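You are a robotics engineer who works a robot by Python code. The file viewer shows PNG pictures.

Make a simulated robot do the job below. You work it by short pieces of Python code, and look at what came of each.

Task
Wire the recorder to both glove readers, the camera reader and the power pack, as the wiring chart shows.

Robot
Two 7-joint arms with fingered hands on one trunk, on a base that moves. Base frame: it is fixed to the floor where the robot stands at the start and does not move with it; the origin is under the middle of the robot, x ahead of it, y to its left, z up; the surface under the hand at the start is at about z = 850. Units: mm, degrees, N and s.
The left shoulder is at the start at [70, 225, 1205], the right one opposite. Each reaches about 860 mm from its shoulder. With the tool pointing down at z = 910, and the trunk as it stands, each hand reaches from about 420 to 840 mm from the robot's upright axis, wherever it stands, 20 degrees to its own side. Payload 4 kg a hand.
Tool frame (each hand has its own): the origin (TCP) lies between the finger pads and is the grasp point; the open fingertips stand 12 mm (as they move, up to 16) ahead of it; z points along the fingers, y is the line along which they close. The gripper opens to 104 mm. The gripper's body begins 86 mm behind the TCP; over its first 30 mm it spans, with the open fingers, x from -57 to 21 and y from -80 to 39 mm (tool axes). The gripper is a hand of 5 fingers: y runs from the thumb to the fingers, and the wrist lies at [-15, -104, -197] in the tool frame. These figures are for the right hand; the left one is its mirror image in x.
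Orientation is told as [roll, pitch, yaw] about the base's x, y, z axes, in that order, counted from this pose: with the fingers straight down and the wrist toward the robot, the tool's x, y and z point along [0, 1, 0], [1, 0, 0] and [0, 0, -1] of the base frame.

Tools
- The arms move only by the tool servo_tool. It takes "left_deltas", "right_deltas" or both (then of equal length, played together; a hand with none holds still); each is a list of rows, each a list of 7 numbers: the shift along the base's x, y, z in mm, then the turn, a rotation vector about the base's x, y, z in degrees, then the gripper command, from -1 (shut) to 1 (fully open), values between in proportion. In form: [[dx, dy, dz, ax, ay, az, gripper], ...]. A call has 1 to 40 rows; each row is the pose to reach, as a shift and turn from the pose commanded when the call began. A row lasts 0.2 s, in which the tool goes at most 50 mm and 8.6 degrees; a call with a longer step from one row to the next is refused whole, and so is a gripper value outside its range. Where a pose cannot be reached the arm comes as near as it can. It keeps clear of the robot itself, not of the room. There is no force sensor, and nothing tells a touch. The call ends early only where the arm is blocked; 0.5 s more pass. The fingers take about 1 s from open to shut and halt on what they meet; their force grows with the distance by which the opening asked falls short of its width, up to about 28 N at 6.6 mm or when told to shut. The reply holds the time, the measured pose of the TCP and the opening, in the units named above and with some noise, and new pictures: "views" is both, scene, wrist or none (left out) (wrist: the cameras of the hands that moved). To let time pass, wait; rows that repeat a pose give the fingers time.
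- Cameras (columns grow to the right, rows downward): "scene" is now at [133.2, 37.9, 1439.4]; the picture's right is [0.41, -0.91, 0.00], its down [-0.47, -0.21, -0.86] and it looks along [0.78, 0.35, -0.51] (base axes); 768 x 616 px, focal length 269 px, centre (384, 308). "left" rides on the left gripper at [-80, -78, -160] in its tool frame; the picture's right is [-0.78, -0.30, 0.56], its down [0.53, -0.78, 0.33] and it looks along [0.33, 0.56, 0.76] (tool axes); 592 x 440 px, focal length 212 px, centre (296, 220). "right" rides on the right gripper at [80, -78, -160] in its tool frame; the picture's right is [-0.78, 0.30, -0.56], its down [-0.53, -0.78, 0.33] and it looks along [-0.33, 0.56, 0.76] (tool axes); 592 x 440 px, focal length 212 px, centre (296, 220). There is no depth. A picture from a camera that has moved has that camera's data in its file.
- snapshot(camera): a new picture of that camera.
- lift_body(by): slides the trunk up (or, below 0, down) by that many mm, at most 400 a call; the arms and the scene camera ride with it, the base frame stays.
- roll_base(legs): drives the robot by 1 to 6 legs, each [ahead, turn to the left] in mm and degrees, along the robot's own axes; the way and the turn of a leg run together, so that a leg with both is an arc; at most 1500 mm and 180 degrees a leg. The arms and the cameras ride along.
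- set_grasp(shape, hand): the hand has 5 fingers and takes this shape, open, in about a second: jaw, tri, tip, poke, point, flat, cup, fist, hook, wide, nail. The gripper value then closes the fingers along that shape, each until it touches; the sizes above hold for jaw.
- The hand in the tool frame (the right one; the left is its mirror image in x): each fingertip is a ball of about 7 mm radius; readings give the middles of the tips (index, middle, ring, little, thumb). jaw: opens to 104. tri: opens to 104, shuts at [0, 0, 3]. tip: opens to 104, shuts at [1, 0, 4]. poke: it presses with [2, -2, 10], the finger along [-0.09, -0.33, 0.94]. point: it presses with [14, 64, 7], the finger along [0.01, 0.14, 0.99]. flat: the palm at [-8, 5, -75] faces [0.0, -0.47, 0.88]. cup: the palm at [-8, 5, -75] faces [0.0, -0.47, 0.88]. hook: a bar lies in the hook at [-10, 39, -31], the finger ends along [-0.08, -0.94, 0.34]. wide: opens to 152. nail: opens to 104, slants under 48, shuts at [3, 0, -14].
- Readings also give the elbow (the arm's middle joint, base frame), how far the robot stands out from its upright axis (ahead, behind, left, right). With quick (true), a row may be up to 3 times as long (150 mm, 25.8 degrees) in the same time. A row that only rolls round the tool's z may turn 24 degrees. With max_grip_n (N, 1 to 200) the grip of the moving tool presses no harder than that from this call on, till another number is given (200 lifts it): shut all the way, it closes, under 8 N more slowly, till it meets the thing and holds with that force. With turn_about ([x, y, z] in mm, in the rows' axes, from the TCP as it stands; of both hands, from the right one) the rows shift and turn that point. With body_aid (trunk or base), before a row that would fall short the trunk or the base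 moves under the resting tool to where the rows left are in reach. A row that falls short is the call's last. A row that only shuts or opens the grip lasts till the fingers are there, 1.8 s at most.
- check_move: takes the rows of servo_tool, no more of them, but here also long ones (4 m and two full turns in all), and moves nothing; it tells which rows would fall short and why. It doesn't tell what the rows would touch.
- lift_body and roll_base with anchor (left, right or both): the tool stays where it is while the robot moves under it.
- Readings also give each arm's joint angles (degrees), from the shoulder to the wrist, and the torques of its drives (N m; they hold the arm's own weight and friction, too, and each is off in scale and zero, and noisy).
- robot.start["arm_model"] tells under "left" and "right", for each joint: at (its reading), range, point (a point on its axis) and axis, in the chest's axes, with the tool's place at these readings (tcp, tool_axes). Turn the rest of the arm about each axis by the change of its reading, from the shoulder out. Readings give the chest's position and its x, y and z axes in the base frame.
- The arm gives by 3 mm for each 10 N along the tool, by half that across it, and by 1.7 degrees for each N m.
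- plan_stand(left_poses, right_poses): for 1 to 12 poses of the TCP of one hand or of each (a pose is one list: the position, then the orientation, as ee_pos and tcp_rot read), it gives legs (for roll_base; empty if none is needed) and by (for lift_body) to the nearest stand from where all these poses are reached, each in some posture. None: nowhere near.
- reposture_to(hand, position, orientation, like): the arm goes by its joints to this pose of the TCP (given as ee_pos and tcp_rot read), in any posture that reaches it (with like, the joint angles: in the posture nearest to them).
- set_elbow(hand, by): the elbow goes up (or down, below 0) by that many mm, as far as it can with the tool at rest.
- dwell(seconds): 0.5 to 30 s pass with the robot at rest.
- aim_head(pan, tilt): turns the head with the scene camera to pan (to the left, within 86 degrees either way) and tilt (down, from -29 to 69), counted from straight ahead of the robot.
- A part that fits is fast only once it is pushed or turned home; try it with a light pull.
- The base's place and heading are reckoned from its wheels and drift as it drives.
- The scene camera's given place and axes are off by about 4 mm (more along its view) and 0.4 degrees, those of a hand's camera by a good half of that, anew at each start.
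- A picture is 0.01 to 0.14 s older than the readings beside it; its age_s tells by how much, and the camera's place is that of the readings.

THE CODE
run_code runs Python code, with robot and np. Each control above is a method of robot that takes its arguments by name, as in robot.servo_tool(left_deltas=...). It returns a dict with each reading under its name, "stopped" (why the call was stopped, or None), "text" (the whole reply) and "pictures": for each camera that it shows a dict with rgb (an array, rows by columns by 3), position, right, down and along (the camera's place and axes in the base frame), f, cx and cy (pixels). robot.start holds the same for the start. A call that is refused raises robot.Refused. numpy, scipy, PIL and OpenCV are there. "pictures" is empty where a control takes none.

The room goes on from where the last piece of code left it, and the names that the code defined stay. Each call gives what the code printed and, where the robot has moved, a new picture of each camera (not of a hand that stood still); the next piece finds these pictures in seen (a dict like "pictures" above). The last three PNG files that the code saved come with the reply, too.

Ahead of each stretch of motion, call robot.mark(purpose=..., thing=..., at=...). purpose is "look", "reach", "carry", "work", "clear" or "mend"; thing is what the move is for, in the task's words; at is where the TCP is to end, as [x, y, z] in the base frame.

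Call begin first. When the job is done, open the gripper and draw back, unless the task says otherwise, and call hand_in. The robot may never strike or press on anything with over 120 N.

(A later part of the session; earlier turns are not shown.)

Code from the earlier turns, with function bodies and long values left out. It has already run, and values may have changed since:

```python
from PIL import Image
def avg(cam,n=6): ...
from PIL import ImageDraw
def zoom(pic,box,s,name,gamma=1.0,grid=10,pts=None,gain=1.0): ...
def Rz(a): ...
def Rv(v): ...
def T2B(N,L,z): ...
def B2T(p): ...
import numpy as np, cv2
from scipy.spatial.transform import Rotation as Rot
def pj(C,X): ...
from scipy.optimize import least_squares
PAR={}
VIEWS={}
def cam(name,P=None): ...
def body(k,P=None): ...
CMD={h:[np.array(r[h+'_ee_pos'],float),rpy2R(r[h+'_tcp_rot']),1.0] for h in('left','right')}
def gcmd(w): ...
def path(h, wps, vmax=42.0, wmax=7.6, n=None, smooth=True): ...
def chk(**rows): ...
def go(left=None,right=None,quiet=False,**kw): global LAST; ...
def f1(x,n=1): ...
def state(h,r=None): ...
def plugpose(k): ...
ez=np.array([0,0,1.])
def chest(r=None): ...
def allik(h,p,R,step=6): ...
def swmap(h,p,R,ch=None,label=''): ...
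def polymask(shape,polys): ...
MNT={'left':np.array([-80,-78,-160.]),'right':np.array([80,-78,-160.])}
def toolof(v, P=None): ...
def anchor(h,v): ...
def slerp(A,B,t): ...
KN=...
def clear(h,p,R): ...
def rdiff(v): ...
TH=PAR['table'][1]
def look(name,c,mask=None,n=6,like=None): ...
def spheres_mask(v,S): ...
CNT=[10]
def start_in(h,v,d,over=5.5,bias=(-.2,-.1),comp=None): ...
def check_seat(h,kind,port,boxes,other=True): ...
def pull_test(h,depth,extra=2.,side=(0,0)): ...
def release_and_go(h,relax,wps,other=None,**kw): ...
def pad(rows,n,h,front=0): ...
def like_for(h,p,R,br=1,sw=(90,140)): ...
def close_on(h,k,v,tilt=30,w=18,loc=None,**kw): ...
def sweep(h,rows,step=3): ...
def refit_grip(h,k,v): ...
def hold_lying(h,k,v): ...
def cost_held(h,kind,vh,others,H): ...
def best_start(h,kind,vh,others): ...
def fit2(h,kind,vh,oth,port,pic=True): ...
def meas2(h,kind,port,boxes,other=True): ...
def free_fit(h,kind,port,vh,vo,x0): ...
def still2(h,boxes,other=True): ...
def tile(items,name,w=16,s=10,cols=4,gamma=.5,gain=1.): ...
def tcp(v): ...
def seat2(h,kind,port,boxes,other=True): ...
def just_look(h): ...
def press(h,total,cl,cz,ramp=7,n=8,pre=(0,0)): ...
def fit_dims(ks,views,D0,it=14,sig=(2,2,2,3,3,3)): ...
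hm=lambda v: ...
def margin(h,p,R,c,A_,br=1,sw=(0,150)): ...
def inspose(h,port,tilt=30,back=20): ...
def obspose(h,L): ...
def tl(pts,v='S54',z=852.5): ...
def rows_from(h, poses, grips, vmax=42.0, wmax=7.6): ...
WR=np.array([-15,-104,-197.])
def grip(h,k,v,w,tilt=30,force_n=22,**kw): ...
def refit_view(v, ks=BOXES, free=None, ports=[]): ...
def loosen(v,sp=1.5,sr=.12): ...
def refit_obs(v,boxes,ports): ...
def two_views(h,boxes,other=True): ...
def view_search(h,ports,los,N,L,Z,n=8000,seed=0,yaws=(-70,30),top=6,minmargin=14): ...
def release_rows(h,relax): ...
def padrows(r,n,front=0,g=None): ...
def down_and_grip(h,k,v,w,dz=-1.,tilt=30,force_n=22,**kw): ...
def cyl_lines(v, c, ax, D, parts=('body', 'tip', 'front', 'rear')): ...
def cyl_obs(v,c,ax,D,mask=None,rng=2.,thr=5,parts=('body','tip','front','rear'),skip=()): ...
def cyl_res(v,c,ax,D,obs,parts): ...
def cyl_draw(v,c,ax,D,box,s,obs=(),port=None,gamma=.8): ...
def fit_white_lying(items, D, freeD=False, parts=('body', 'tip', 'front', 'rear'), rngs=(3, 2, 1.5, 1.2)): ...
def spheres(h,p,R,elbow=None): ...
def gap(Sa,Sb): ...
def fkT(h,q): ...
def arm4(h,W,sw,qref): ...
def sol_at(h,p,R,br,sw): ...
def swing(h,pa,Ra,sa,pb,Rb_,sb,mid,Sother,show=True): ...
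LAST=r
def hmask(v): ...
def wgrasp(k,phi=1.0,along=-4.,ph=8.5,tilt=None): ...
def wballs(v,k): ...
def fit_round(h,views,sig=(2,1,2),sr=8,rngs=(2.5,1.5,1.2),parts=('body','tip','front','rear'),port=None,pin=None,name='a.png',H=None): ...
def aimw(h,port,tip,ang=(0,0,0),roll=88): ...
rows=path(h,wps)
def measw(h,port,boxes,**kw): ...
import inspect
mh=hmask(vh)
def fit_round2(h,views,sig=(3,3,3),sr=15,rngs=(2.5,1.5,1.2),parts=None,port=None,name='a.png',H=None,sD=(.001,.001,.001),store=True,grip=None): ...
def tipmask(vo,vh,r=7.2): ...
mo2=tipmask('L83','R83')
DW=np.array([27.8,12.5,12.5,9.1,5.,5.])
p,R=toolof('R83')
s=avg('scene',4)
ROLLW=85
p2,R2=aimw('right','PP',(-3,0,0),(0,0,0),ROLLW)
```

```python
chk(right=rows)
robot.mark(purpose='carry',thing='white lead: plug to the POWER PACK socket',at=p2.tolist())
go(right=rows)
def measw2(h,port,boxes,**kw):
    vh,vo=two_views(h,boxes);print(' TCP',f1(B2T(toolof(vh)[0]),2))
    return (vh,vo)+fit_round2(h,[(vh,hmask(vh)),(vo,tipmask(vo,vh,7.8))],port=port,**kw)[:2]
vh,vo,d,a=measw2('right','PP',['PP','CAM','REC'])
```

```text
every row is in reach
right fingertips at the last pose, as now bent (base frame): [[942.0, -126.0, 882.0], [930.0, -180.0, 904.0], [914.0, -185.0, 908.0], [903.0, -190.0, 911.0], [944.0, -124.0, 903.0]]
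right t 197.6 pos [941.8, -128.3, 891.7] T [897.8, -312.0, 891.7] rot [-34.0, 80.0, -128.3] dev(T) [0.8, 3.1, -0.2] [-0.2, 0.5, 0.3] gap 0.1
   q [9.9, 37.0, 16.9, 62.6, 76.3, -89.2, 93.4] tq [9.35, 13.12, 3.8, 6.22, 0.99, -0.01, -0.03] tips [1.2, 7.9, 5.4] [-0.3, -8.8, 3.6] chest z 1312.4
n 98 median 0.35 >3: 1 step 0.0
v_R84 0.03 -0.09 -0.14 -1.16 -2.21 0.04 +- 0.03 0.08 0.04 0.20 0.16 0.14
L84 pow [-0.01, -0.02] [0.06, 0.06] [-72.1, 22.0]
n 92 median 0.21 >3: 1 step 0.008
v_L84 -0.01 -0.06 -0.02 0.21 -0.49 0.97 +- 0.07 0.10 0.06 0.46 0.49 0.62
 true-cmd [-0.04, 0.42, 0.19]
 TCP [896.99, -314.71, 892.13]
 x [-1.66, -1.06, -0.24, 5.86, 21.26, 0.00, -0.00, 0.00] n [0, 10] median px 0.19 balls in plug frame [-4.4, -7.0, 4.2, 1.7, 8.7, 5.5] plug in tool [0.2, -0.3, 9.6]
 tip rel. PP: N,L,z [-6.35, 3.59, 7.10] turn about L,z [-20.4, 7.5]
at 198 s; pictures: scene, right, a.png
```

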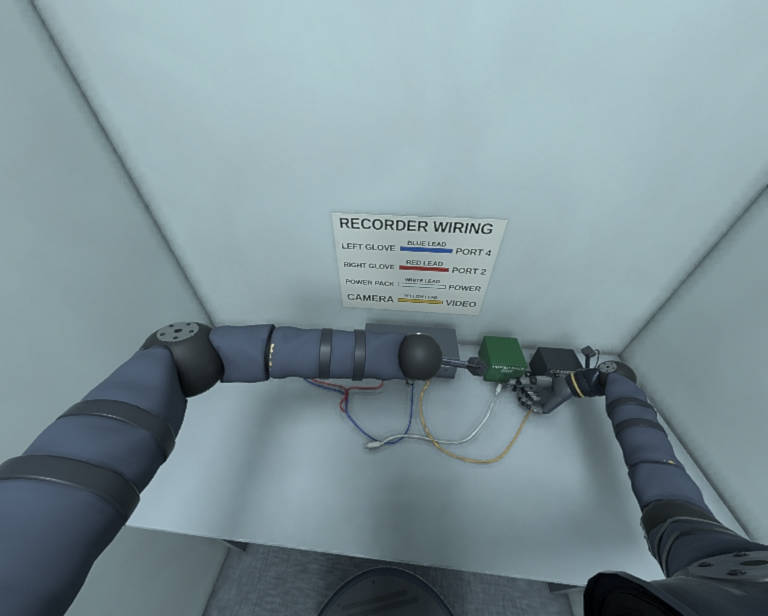

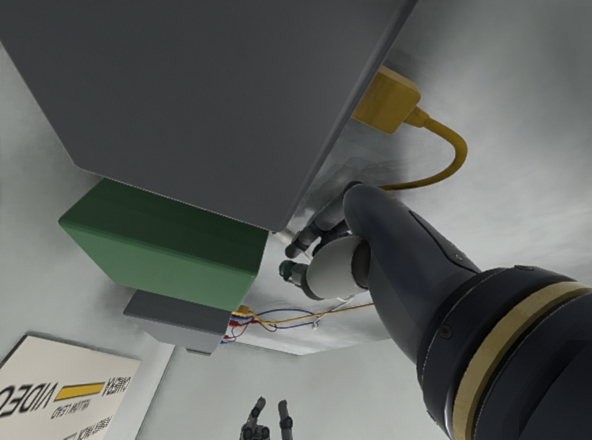

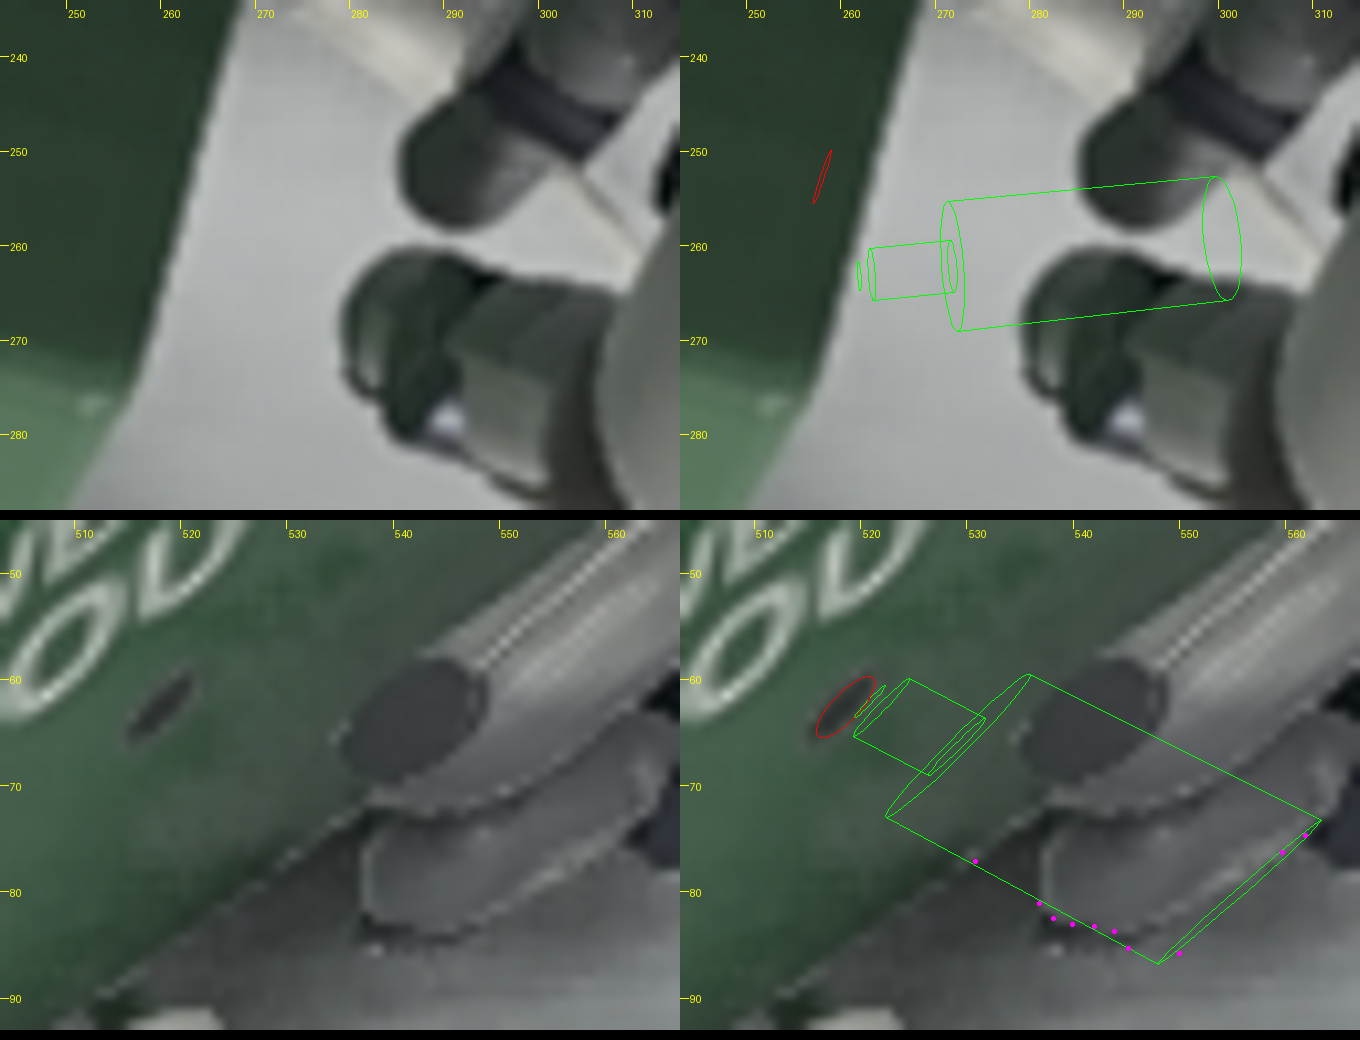

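```python
for v in [k for k in VIEWS if k[0] in 'RL' and k[1:].isdigit() and int(k[1:])>=74 and k[0]=='R']:
    t=VIEWS[v]['tips'];p,R=toolof(v);print(v,'T',f1(B2T(p)),'x',f1(B2T(R[:,0]),2),'z',f1(B2T(R[:,2]),2),'tips',f1(t[0]),f1(t[4]),'dist',round(np.linalg.norm(t[0]-t[4]),1))
zoom(VIEWS['L84']['pic'],np.array([440,20,592,160]),7,'a.png',.8)
zoom(VIEWS['R84']['pic'],np.array([230,170,390,310]),7,'b.png',.8)
s=avg('scene',4);zoom(s,np.array([440,340,580,440]),9,'c.png',.8)
am=robot.start['arm_model']
for h in ('right',): print([j['range'] for j in am[h]['joints']] if isinstance(am[h],dict) and 'joints' in am[h] else am[h])
```

```text
R74 T [909.2, -462.6, 892.0] x [0.89, -0.45, 0.02] z [0.45, 0.89, -0.06] tips [1.4, 10.0, 5.1] [-0.6, -11.8, 1.7] dist 22.2
R75 T [907.0, -461.2, 891.6] x [0.89, -0.46, 0.03] z [0.46, 0.89, -0.06] tips [1.0, 8.4, 5.1] [1.0, -13.1, 2.2] dist 21.7
R76 T [654.3, 101.8, 884.4] x [-0.18, 0.85, 0.49] z [-0.04, 0.49, -0.87] tips [-0.6, 18.4, 3.5] [-0.1, -19.5, 3.2] dist 37.9
R77 T [651.4, 96.6, 863.3] x [-0.20, 0.84, 0.50] z [-0.05, 0.50, -0.87] tips [-0.6, 18.4, 3.5] [0.8, -17.7, 3.2] dist 36.1
R78 T [652.0, 98.6, 860.8] x [-0.17, 0.85, 0.50] z [-0.07, 0.50, -0.86] tips [0.9, 10.4, 1.9] [1.9, -11.1, 0.3] dist 21.6
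R79 T [652.1, 99.6, 860.9] x [-0.18, 0.91, 0.38] z [-0.05, 0.38, -0.92] tips [1.7, 12.8, 2.2] [3.7, -12.7, 1.3] dist 25.6
R80 T [651.8, 98.1, 861.4] x [-0.17, 0.91, 0.38] z [-0.05, 0.38, -0.92] tips [2.3, 13.0, 3.5] [3.7, -12.7, 1.3] dist 25.8
R81 T [651.9, 97.7, 860.7] x [-0.18, 0.91, 0.38] z [-0.05, 0.38, -0.92] tips [0.6, 12.0, 3.2] [2.6, -13.1, 1.3] dist 25.3
R82 T [651.4, 97.0, 880.5] x [-0.17, 0.91, 0.37] z [-0.05, 0.37, -0.93] tips [1.3, 10.0, 3.2] [1.2, -12.8, 1.8] dist 22.8
R83 T [890.1, -314.0, 893.8] x [0.88, -0.48, 0.00] z [0.48, 0.88, -0.06] tips [1.0, 9.2, 2.5] [-0.6, -11.7, 2.4] dist 21.0
R84 T [897.0, -314.7, 892.1] x [0.96, -0.28, -0.09] z [0.27, 0.95, -0.14] tips [1.2, 7.9, 5.4] [-0.3, -8.8, 3.6] dist 16.9
{'at': [99.14, 15.9, -72.28, 89.64, -117.07, 98.3, -112.48], 'range': [[-66.0, 170.0], [-23.0, 147.0], [-147.0, 147.0], [2.0, 144.0], [-164.0, 164.0], [-115.0, 115.0], [-172.0, 172.0]], 'point': [[69.8, -155.2, 0.0], [69.8, -225.2, 0.0], [163.8, -252.4, 15.2], [387.3, -297.3, 57.4], [427.6, -212.2, 94.4], [473.0, -19.5, 166.8], [506.1, -19.5, 122.8]], 'axis': [[0.0, -1.0, -0.0002], [0.1591, 0.0002, -0.9873], [0.9495, -0.274, 0.153], [-0.2339, -0.2929, 0.9271], [0.2152, 0.9143, 0.3432], [-0.7378, 0.3824, -0.5562], [0.602, 0.0002, -0.7985]], 'slides': [False, False, False, False, False, False, False], 'tcp': [577.5, -4.4, -30.5], 'tool_axes': [[0.0, 1.0, 0.0002], [1.0, 0.0, 0.0002], [0.0002, 0.0002, -1.0]]}
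at 198 s; pictures: a.png, b.png, c.png
```

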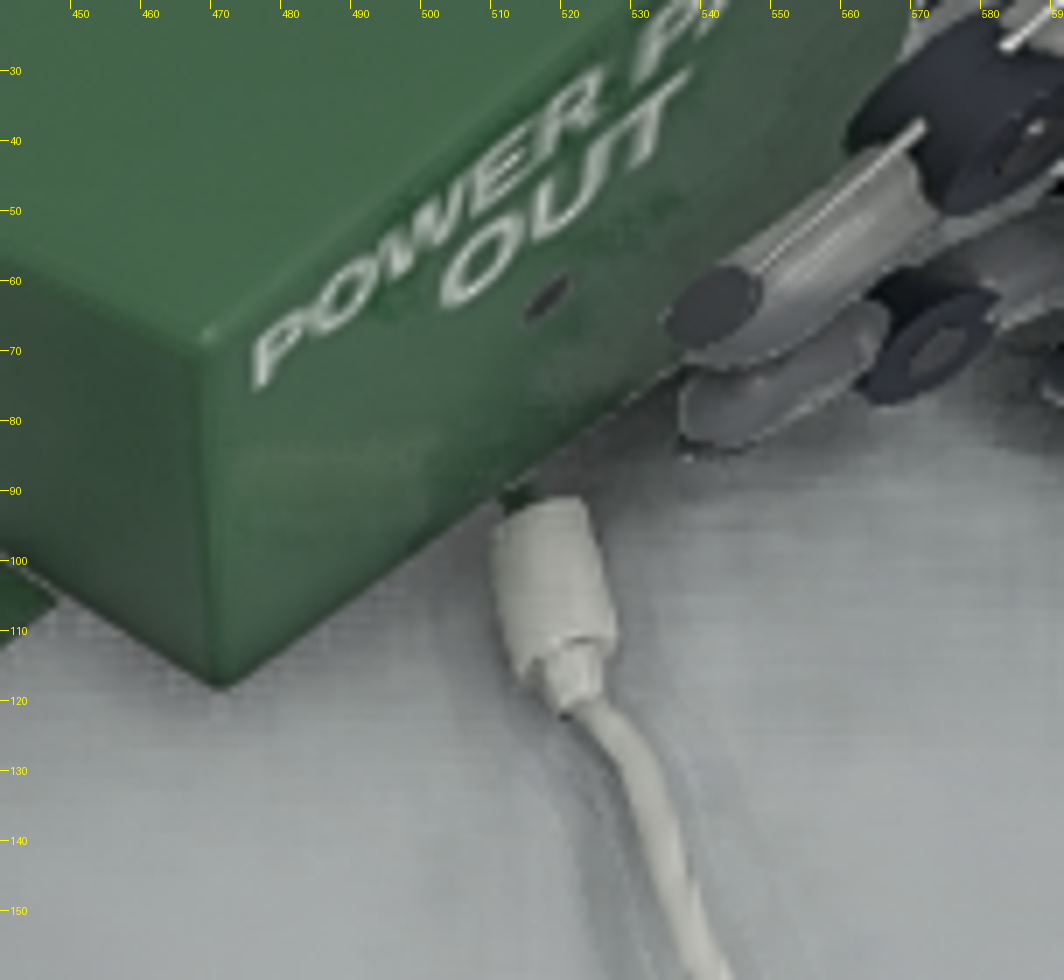

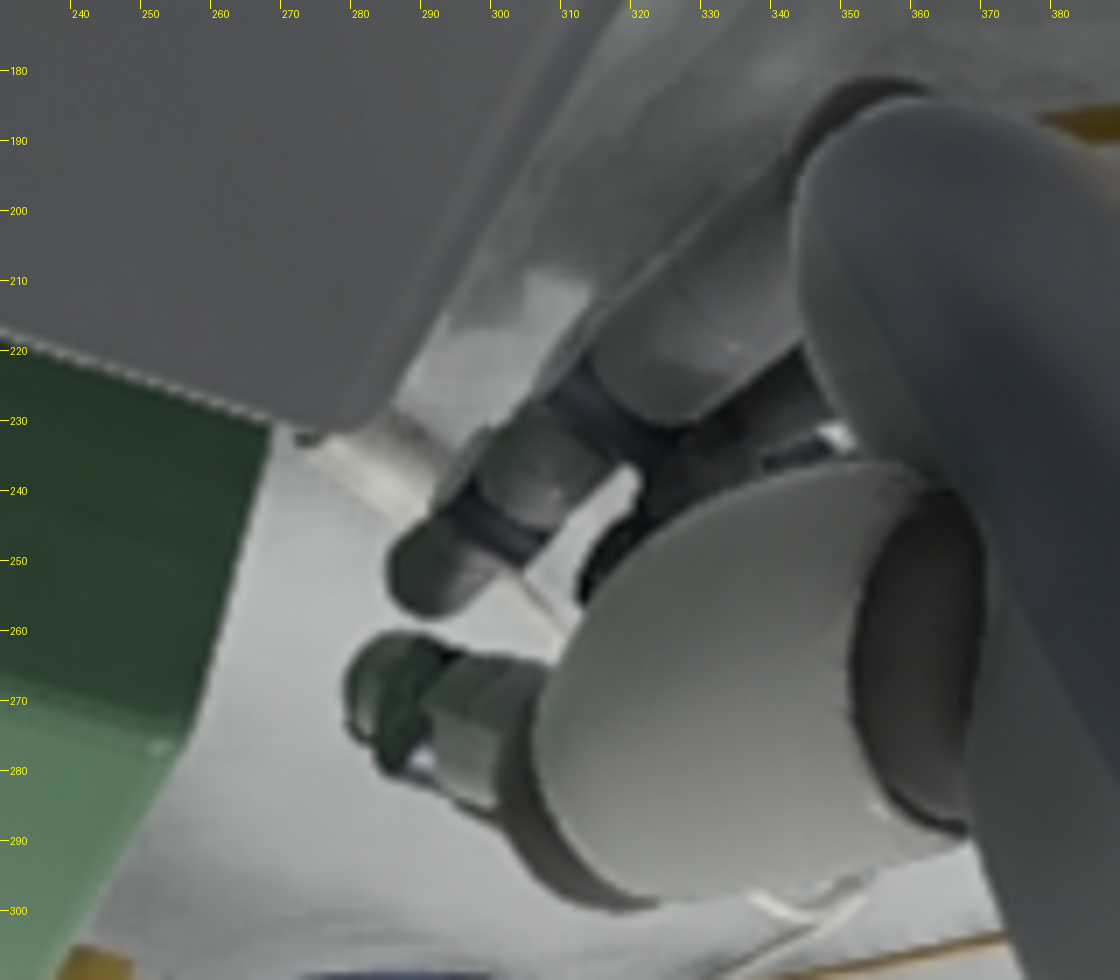

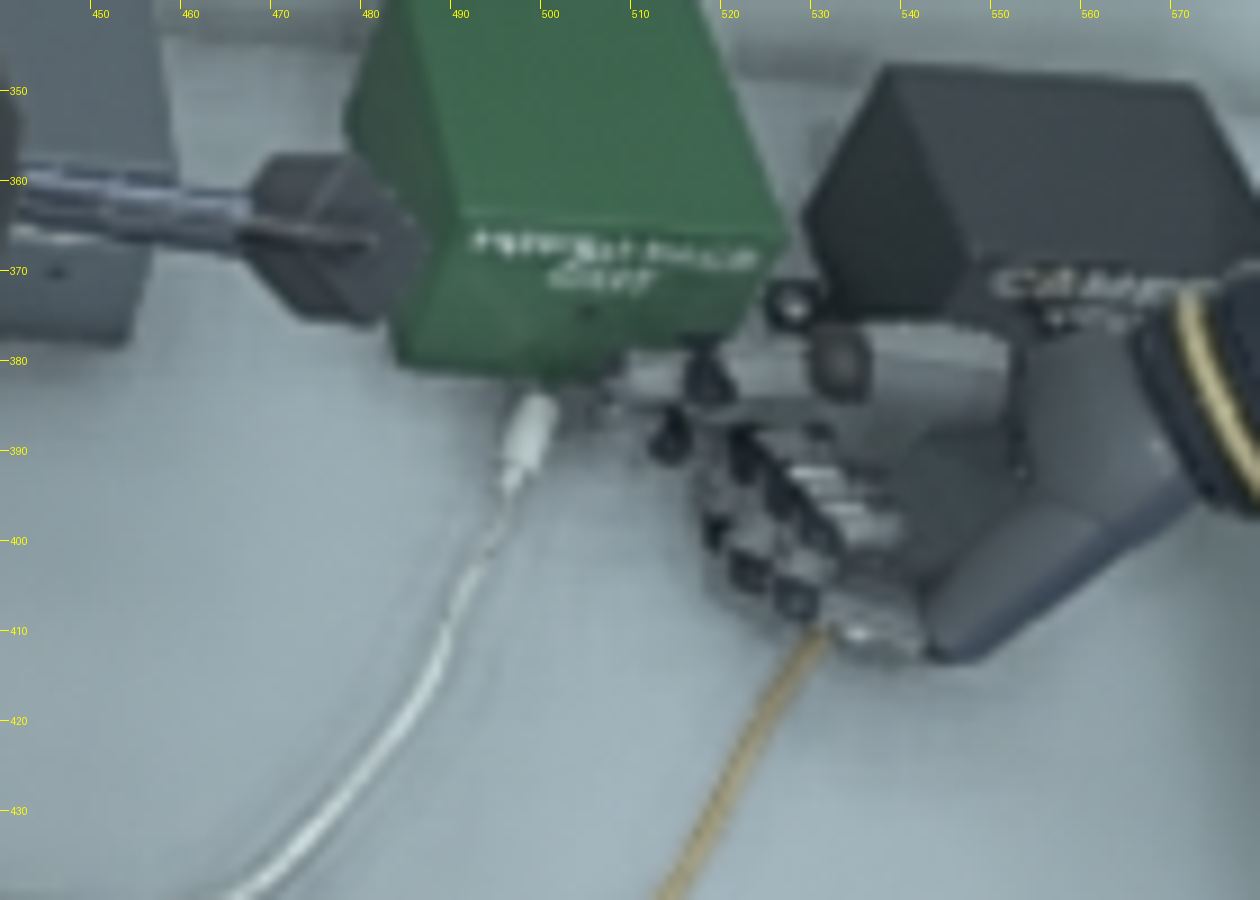

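```python
CNT[0]+=1;look('S85','scene');VIEWS['S85']['mask']=None
print(PAR['p_w2'],PAR['p_w1'])
```

```text
[616.9 230.  112.7] [671.6 227.1 111.6]
at 198 s; pictures: none, as the robot has not moved
```

```python
def onplane(v,uv,z):
    C=cam(v);
    f=lambda x:pj(C,np.array([[x[0],x[1],z]]))[0][0]-uv
    return np.r_[least_squares(f,T2B(850,-200,0)[:2]).x,z]
zc=850+DW[1]/2
a_=onplane('L84',np.array([516.5,95.5]),zc);b_=onplane('L84',np.array([521,114.5]),zc);print(f1(B2T(a_)),f1(B2T(b_)),np.linalg.norm(a_-b_))
m_=(a_+b_)/2;PAR['p_w2'][:]=[m_[0],m_[1],np.degrees(np.arctan2(*(a_-b_)[[1,0]]))]
mR=hmask('R84')|polymask((440,592),[[(200,150),(340,150),(284,231),(270,233),(200,215)]])|polymask((440,592),[[(284,250),(292,238),(312,218),(330,235),(300,252),(292,259)]])
fit_white_lying({'w2':[('L84',None),('R84',mR),('S85',None)]},DW,parts=('body','front','rear'),rngs=(3,2,1.5,1.2))
print('yaw rel N',PAR['p_w2'][2]-TH)
```

```text
[916.4, -299.0, 856.2] [892.2, -284.7, 856.2] 28.131269791189506
D [27.80, 12.50, 9.10] median px 0.31
w2 T [904.64, -292.05, 856.24] yaw -18.0 moved [0.35, -0.16, 1.19]
yaw rel N -29.43300773602271
at 198 s; pictures: a.png
```

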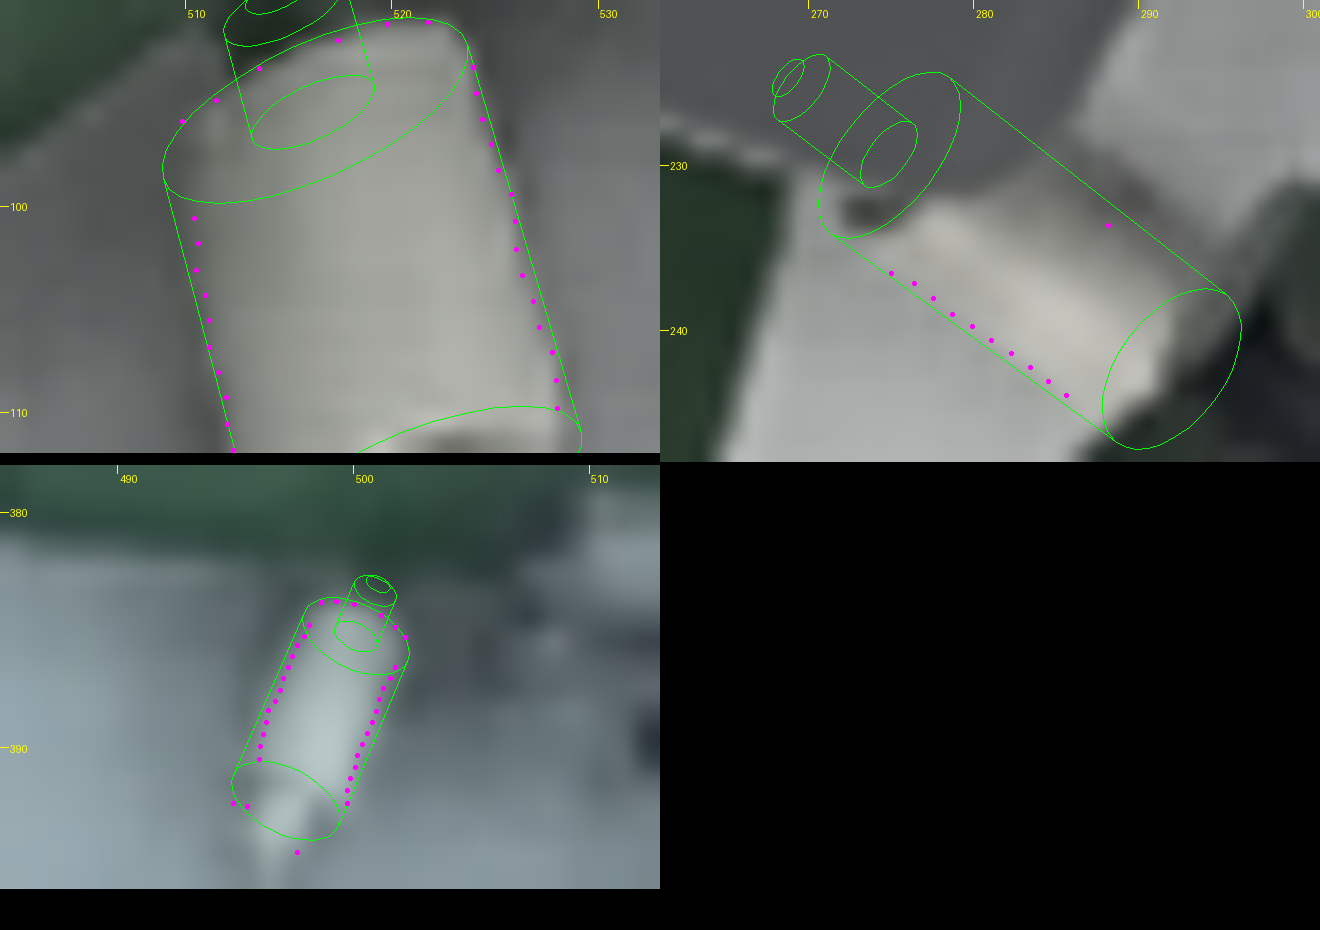

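```python
ims=[]
for v in ['R79','R80','R81','R82','R83','R84']:
    p,R=toolof(v);bx=np.array([262,232,318,288]);s=8
    im=zoom(VIEWS[v]['pic'],bx,s,None,.7);d_=ImageDraw.Draw(im)
    for t,r in zip(VIEWS[v]['tips'][[0,4]],(7,7)):
        u,z=pj(cam(v),np.array([p+R@t]));rr=r*212/z[0]*s;x,y=(u[0]-bx[:2])*s;d_.ellipse([x-rr,y-rr,x+rr,y+rr],outline=(0,255,0))
    d_.text((200,20),v,fill=(255,0,0));ims.append(im)
    print(v,'ball heights',f1((VIEWS[v]['tips'][[0,4]]@R.T+p)[:,2]-850))
W=Image.new('RGB',(448*3,448*2))
for i,im in enumerate(ims): W.paste(im,(448*(i%3),448*(i//3)))
W.save('a.png');print(PAR['table'])
```

```text
R79 ball heights [9.8, 10.8]
R80 ball heights [9.2, 11.3]
R81 ball heights [8.2, 10.2]
R82 ball heights [28.1, 29.0]
R83 ball heights [34.4, 55.3]
R84 ball heights [33.5, 50.3]
[850.   11.4]
at 198 s; pictures: a.png
```

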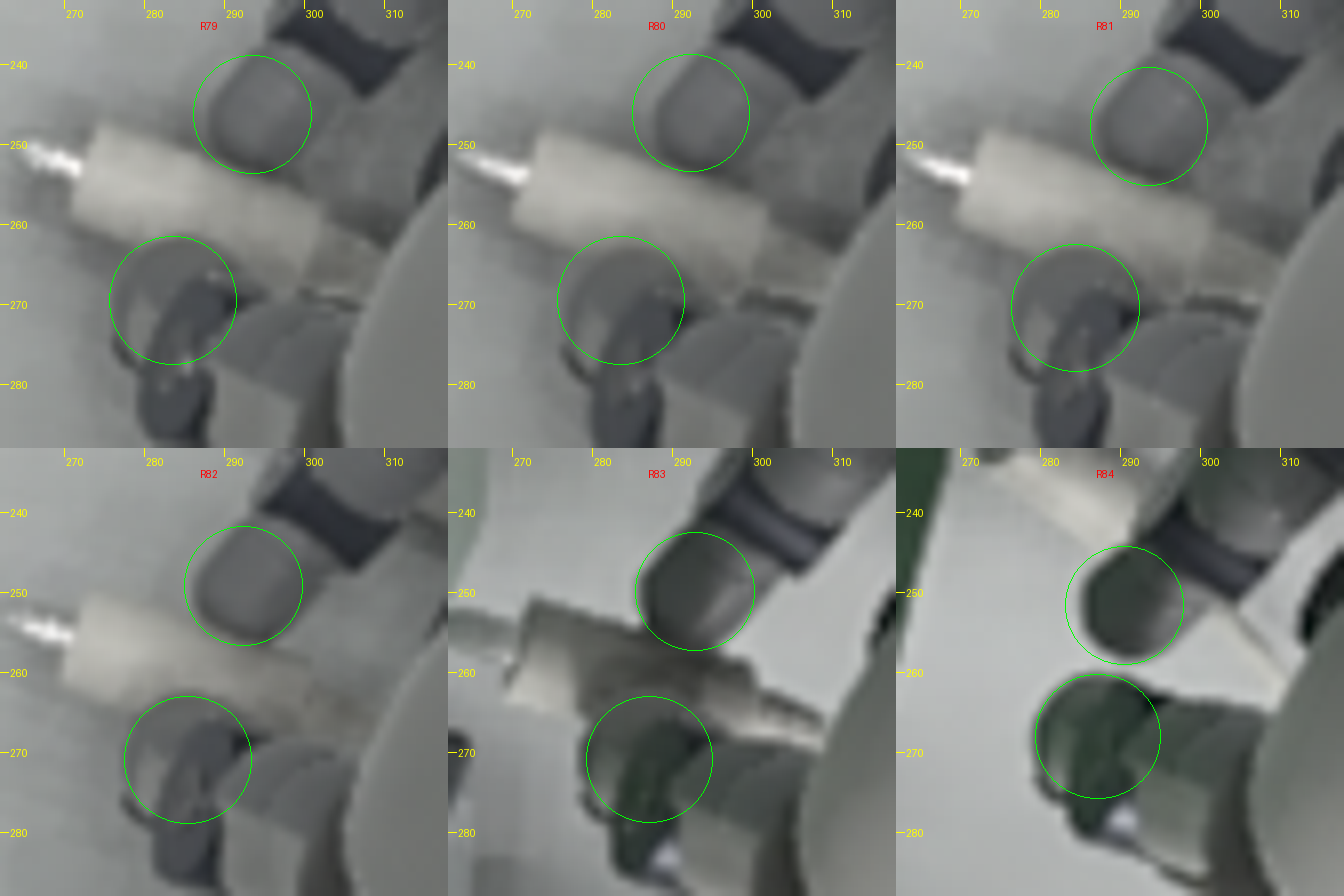

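```python
ch,A=chest()
def nailR(yawN,tilt,roll=0):
    # right hand: plug axis along yawN (rel. N); tool z tilted toward the pin; roll swings the hand to the right side
    a=T2B(np.cos(np.radians(yawN)),np.sin(np.radians(yawN)),0);t=np.radians(tilt)
    z=-ez*np.cos(t)+a*np.sin(t);x=a*np.cos(t)+ez*np.sin(t);R=np.c_[x,np.cross(z,x),z];return Rv(a*roll)@R
pc,Rc=CMD['right'][:2];print('now',[f1(B2T(Rc[:,i]),2) for i in range(3)],[f1(B2T(nailR(0,16,85)[:,i]),2) for i in range(3)])
c,y=plugpose('w2');pin=np.r_[c[:2],858]+Rz(y)[:,0]*-5.5;NT=np.array([3,0,-14.])
Rg=nailR(-18,15);pg=pin-Rg@NT;ph=pg+T2B(-22,0,85)
print(f1(B2T(pg)),f1(B2T(ph)))
print(LAST.keys())
SL=spheres('left',*CMD['left'][:2],np.array(LAST['left_elbow']))
for nm,(p,R) in dict(now=(pc,Rc),mid=((pc+ph)/2,slerp(Rc,Rg,.5)),hover=(ph,Rg),grasp=(pg,Rg)).items():
    swmap('right',p,R,label=nm)
    print('   gap',round(gap(spheres('right',p,R,T2B(540,-380,1050)),SL)),'wrist',f1(B2T(p+R@WR),0),'cam',f1(B2T(p+R@MNT['right']),0))
print(f1(B2T(np.array(LAST['right_elbow']))),LAST['right_joint angles'])
```

```text
now ['[0.96, -0.28, -0.09]', '[-0.12, -0.11, -0.99]', '[0.27, 0.95, -0.14]'] ['[0.96, -0.27, 0.02]', '[0.00, -0.09, -1.00]', '[0.28, 0.96, -0.08]']
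[900.5, -289.6, 843.7] [878.5, -289.6, 928.7]
dict_keys(['stopped', 'text', 'time', 'left_ee_pos', 'left_tcp_rot', 'left_finger_gap', 'left_shape', 'left_fingertips', 'left_joint angles', 'left_joint torques', 'left_elbow', 'right_ee_pos', 'right_tcp_rot', 'right_finger_gap', 'right_shape', 'right_fingertips', 'right_joint angles', 'right_joint torques', 'right_elbow', "right joints allow a turn about the tool's z of", 'trunk travel left (down, up)', 'robot x, y, heading', 'stands out', 'chest position', 'chest axes', 'head pan, tilt', 'pictures'])
now | q6+ [[-18, 144]] best 61@114 q[40, 70, -77, 63, -30, 53, -103] | q6- [[-18, 120]] best 47@78 q[10, 58, -18, 63, 112, -68, 92]
   gap 246 wrist [843, -487, 1023] cam [941, -482, 984]
mid | q6+ [[-60, -30], [18, 120]] best 49@96 q[43, 73, -66, 95, -107, 64, -31] | q6- [[-60, 120]] best 30@72 q[13, 60, -21, 95, 60, -81, 142]
   gap 158 wrist [839, -339, 1125] cam [933, -370, 1088]
hover | q6+ [[-30, -6], [84, 132]] best 23@114 q[87, 49, -122, 94, -112, 92, 2] | q6- [[-30, -6], [84, 84]] best 13@-18 q[23, -10, 21, 94, -58, -102, 94]
   gap 46 wrist [848, -170, 1115] cam [937, -226, 1104]
grasp | q6+ [[-42, 18], [66, 138]] best 30@114 q[73, 42, -116, 77, -117, 85, -2] | q6- [[-42, 90]] best 19@-12 q[22, -4, 18, 77, -50, -94, 108]
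   gap 67 wrist [870, -170, 1030] cam [959, -226, 1019]
[551.3, -402.6, 1059.9] [9.9, 37.0, 16.9, 62.6, 76.3, -89.2, 93.4]
at 198 s; pictures: none, as the robot has not moved
```

```python
def qmap(h,p,R,br=-1,sws=(-30,-12,0,18,36,54,72,90,108)):
    o=[x for x in allik(h,A.T@(p-ch),A.T@R,6) if np.sign(x[1][5])==br and x[1][1]<100]
    print('  '+' | '.join(f"{x[0]}:{x[1][4:].round().astype(int).tolist()} m{x[2]:.0f}" for x in sorted(o,key=lambda x:x[0]) if x[0] in sws))
print('now sw',min([x for x in allik('right',A.T@(pc-ch),A.T@Rc,3) if x[1][5]<0],key=lambda x:np.abs(x[1]-LAST['right_joint angles']).sum())[:2])
for tilt in (15,22):
  Rg=nailR(-18,tilt);pg=pin-Rg@NT;ph=pg+T2B(-22,0,70)
  print('tilt',tilt)
  for t in (.5,.75,1): qmap('right',pc+(ph-pc)*t,slerp(Rc,Rg,t))
  qmap('right',pg,Rg)
```

```text
now sw (36, array([  9.6,  36.7,  18.4,  62.8,  75.6, -89.8,  93. ]))
tilt 15
  -30:[-23, -105, 73] m10 | -12:[-7, -109, 87] m6 | 0:[4, -109, 97] m6 | 18:[20, -106, 111] m9 | 36:[35, -100, 123] m15 | 54:[48, -91, 133] m24 | 72:[59, -80, 141] m31 | 90:[69, -68, 147] m25 | 108:[79, -55, 151] m21
  -30:[-44, -98, 80] m10 | -12:[-30, -106, 92] m9 | 0:[-20, -110, 101] m5 | 18:[-3, -113, 115] m2 | 36:[14, -111, 130] m4 | 54:[30, -106, 144] m9 | 72:[44, -98, 155] m17 | 90:[56, -87, 164] m8 | 108:[66, -75, 171] m1
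  -30:[-65, -92, 92] m6 | -12:[-52, -104, 99] m11 | 0:[-42, -110, 105] m5
  -30:[-64, -85, 102] m9 | -12:[-50, -94, 108] m19 | 0:[-40, -100, 114] m15 | 18:[-24, -106, 124] m9 | 36:[-7, -109, 136] m6 | 54:[11, -108, 148] m7 | 72:[28, -105, 159] m10 | 90:[44, -98, 169] m3
tilt 22
  -30:[-22, -102, 74] m13 | -12:[-7, -106, 88] m9 | 0:[4, -106, 98] m9 | 18:[19, -103, 112] m12 | 36:[33, -97, 125] m18 | 54:[45, -89, 135] m26 | 72:[55, -78, 144] m28 | 90:[65, -66, 152] m20 | 108:[73, -53, 157] m15
  -30:[-43, -93, 83] m8 | -12:[-30, -101, 94] m14 | 0:[-21, -106, 103] m9 | 18:[-5, -109, 118] m6 | 36:[11, -108, 133] m7 | 54:[26, -104, 147] m11 | 72:[39, -96, 159] m13 | 90:[50, -86, 169] m3
  -30:[-65, -87, 97] m4 | -12:[-53, -99, 104] m16 | 0:[-44, -106, 110] m9 | 18:[-29, -114, 121] m1 | 72:[27, -114, 166] m1
  -30:[-65, -79, 107] m8 | -12:[-52, -89, 113] m18 | 0:[-42, -95, 119] m20 | 18:[-27, -102, 129] m13 | 36:[-11, -106, 140] m9 | 54:[6, -107, 153] m8 | 72:[23, -104, 165] m7
at 198 s; pictures: none, as the robot has not moved
```

```python
anchor('right','R84')
Rg=nailR(-18,18);pg=pin-Rg@NT;ph=T2B(876,-286,884)
pc,Rc=CMD['right'][:2]
wps=[(T2B(882,-306,903),slerp(Rc,Rg,.35),None),(ph,Rg,None)]
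rows=path('right',wps,vmax=30,wmax=7.4);print(len(rows));sweep('right',rows,2)
r=chk(right=np.vstack([rows,np.r_[pg-pc,rows[-1,3:]]]))
qmap('right',ph,Rg)
for sw in (-12,0,18):
    s_=sol_at('right',ph,Rg,-1,sw);print(sw,f1(s_[1],0),'elbow',f1(B2T(ch+A@s_[3]),0),'gap',round(gap(spheres('right',ph,Rg,ch+A@s_[3]),SL)))
```

```text
anchor shift [-0.04, 0.42, 0.19] [-0.04, 0.22, -0.01]
14
[896, -314, 893] wrist [842, -481, 1031] cam [939, -477, 991] low 9
[888, -311, 900] wrist [833, -444, 1070] cam [929, -451, 1028] low 23
[882, -306, 903] wrist [827, -393, 1101] cam [922, -413, 1061] low 36
[879, -302, 902] wrist [825, -337, 1116] cam [919, -369, 1081] low 38
[877, -297, 899] wrist [826, -277, 1116] cam [919, -320, 1089] low 38
[876, -292, 893] wrist [830, -219, 1099] cam [921, -269, 1082] low 36
[876, -287, 886] wrist [836, -172, 1073] cam [925, -227, 1065] low 31
every row is in reach
right fingertips at the last pose, as now bent (base frame): [[943.0, -110.0, 839.0], [919.0, -96.0, 886.0], [902.0, -91.0, 889.0], [890.0, -88.0, 891.0], [943.0, -93.0, 840.0]]
  -30:[-64, -87, 98] m5 | -12:[-52, -99, 105] m16 | 0:[-42, -105, 111] m10 | 18:[-26, -113, 122] m2 | 72:[29, -112, 164] m3
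-12 [17, -6, 16, 91, -52, -99, 105] elbow [533, -165, 1004] gap 43
0 [15, 2, 7, 91, -42, -105, 111] elbow [537, -209, 1000] gap 48
18 [15, 14, -6, 91, -26, -113, 122] elbow [552, -274, 1008] gap 55
at 198 s; pictures: scene
```

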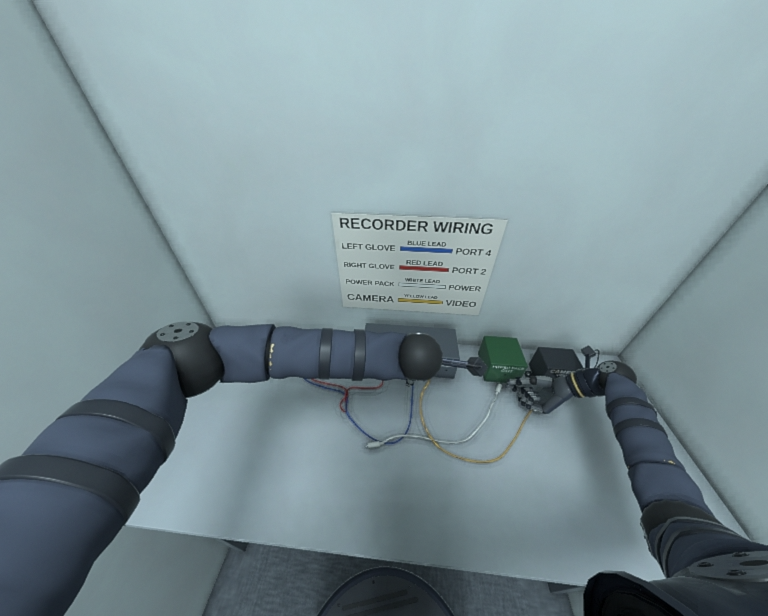

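```python
robot.mark(purpose='mend',thing='white lead: pick up the plug that slipped',at=ph.tolist())
go(right=rows)
print(f1(B2T(np.array(LAST['right_elbow']))))
if not LAST['stopped'] and np.linalg.norm(np.array(LAST['right_ee_pos'])-ph)<8:
    LAST=robot.set_grasp(shape='nail',hand='right');CMD['right'][2]=1.;state('right');print(LAST['right_fingertips'])
```

```text
right t 200.9 pos [916.3, -103.5, 883.6] T [877.7, -282.7, 883.6] rot [17.9, 0.1, -96.8] dev(T) [1.7, 3.3, -0.4] [0.1, 0.1, -0.2] gap 0.1
   q [28.8, 39.6, -43.3, 90.1, 16.2, -115.2, 155.5] tq [11.5, 7.15, 5.12, 5.14, -0.38, -0.35, -0.08] tips [2.2, 2.5, 4.2] [-4.9, -3.4, 2.7] chest z 1312.1
[617.5, -379.6, 1088.2]
right t 201.9 pos [916.2, -103.3, 883.1] T [877.7, -282.5, 883.1] rot [17.8, 0.2, -96.7] dev(T) [1.7, 3.5, -0.9] [0.3, 0.1, -0.1] gap 96.0
   q [28.7, 39.5, -43.2, 90.1, 16.3, -115.1, 155.3] tq [12.18, 6.57, 4.95, 4.76, -0.51, -0.36, -0.01] tips [-0.2, 51.8, 4.3] [-0.6, -56.3, 2.0] chest z 1312.1
[[-0.2, 51.8, 4.3], [-9.4, -3.5, -49.1], [-25.3, -6.5, -59.6], [-36.3, -6.8, -63.8], [-0.6, -56.3, 2.0]]
at 202 s; pictures: scene, right
```

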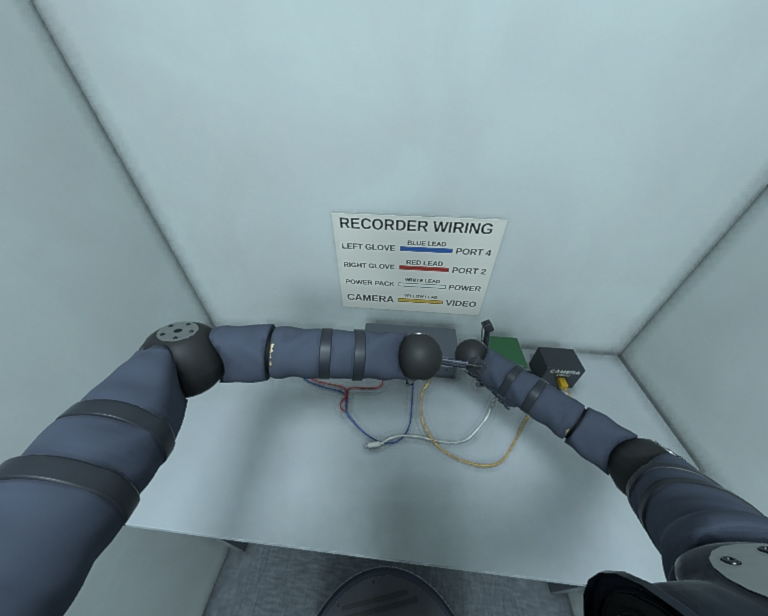

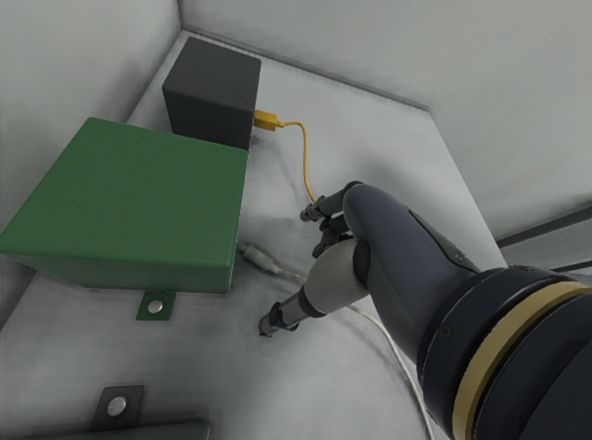

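```python
v=just_look('right');loosen(v);refit_view(v,['PP','CAM','REC'])
p,R=toolof(v);mk=spheres_mask(v,[(p+R@np.array([5,-40,-70]),22)])
fit_white_lying({'w2':[(v,mk),('L84',None)]},DW,parts=('body','front','rear'),rngs=(2,1.5,1.2))
anchor('right',v)
c,y=plugpose('w2');pin=np.r_[c[:2],858]+Rz(y)[:,0]*-5.5;pg=pin-Rg@NT;print(f1(B2T(pg)),y-TH)
p1=pg+T2B(-7,1,20)
rows=path('right',[(p1,Rg,gcmd(24))],vmax=10,n=6);rows[:,6]=np.maximum(gcmd(24),np.linspace(.6,-1.4,len(rows)));print(rows.round(2))
robot.mark(purpose='mend',thing='white lead: pick up the plug that slipped',at=pg.tolist())
go(right=rows);print(LAST['right_fingertips'])
v=just_look('right');loosen(v);refit_view(v,['PP','CAM','REC']);CNT[0]+=1;look('L%d'%CNT[0],'left')
p,R=toolof(v);print('TCP',f1(B2T(p)));wballs(v,'w2')
zoom(VIEWS[v]['pic'],np.array([230,190,370,310]),8,'b.png',.7);zoom(VIEWS['L%d'%CNT[0]]['pic'],np.array([400,0,592,200]),5,'c.png',.7);
```

```text
n 119 median 0.28 >3: 0 step 0.094
v_R86 0.04 0.11 0.03 -1.47 -2.02 1.04 +- 0.05 0.08 0.03 0.25 0.24 0.20
D [27.80, 12.50, 9.10] median px 0.2
w2 T [903.94, -291.74, 856.24] yaw -18.5 moved [-0.76, 0.16, -0.49]
anchor shift [0.58, 1.85, 0.47] [0.28, 0.15, -0.39]
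[900.6, -289.5, 843.8] -29.923945594200404
[[  1.3  -0.1  -1.6  -0.   -0.    0.    0.6]
 [  4.4  -0.2  -5.2  -0.1  -0.1   0.1   0.2]
 [  8.8  -0.4 -10.4  -0.1  -0.1   0.2  -0.2]
 [ 13.1  -0.6 -15.5  -0.2  -0.1   0.3  -0.5]
 [ 16.2  -0.8 -19.2  -0.2  -0.2   0.4  -0.5]
 [ 17.5  -0.9 -20.7  -0.2  -0.2   0.4  -0.5]]
right t 206.1 pos [932.7, -104.9, 862.0] T [893.5, -287.3, 862.0] rot [17.9, -0.3, -96.4] dev(T) [-0.0, 1.2, -1.8] [-0.3, 0.2, 0.2] gap 30.3
   q [30.0, 37.6, -44.3, 83.1, 14.6, -110.4, 153.6] tq [12.44, 6.84, 4.72, 5.04, -0.5, -0.39, -0.04] tips [1.5, 20.0, -14.1] [2.0, -23.8, -15.4] chest z 1312.1
[[1.5, 20.0, -14.1], [-9.6, -3.3, -47.0], [-25.0, -7.4, -54.9], [-36.0, -7.5, -60.4], [2.0, -23.8, -15.4]]
n 103 median 0.19 >3: 0 step 0.001
v_R87 0.06 -0.01 -0.04 -1.44 -1.57 1.31 +- 0.05 0.10 0.04 0.25 0.20 0.21
TCP [893.6, -288.7, 862.7]
balls along, across, above the axis [-9.17, -22.66, 20.41] [-18.19, 20.21, 21.60]
at 206 s; pictures: scene, right, a.png, b.png, c.png
```

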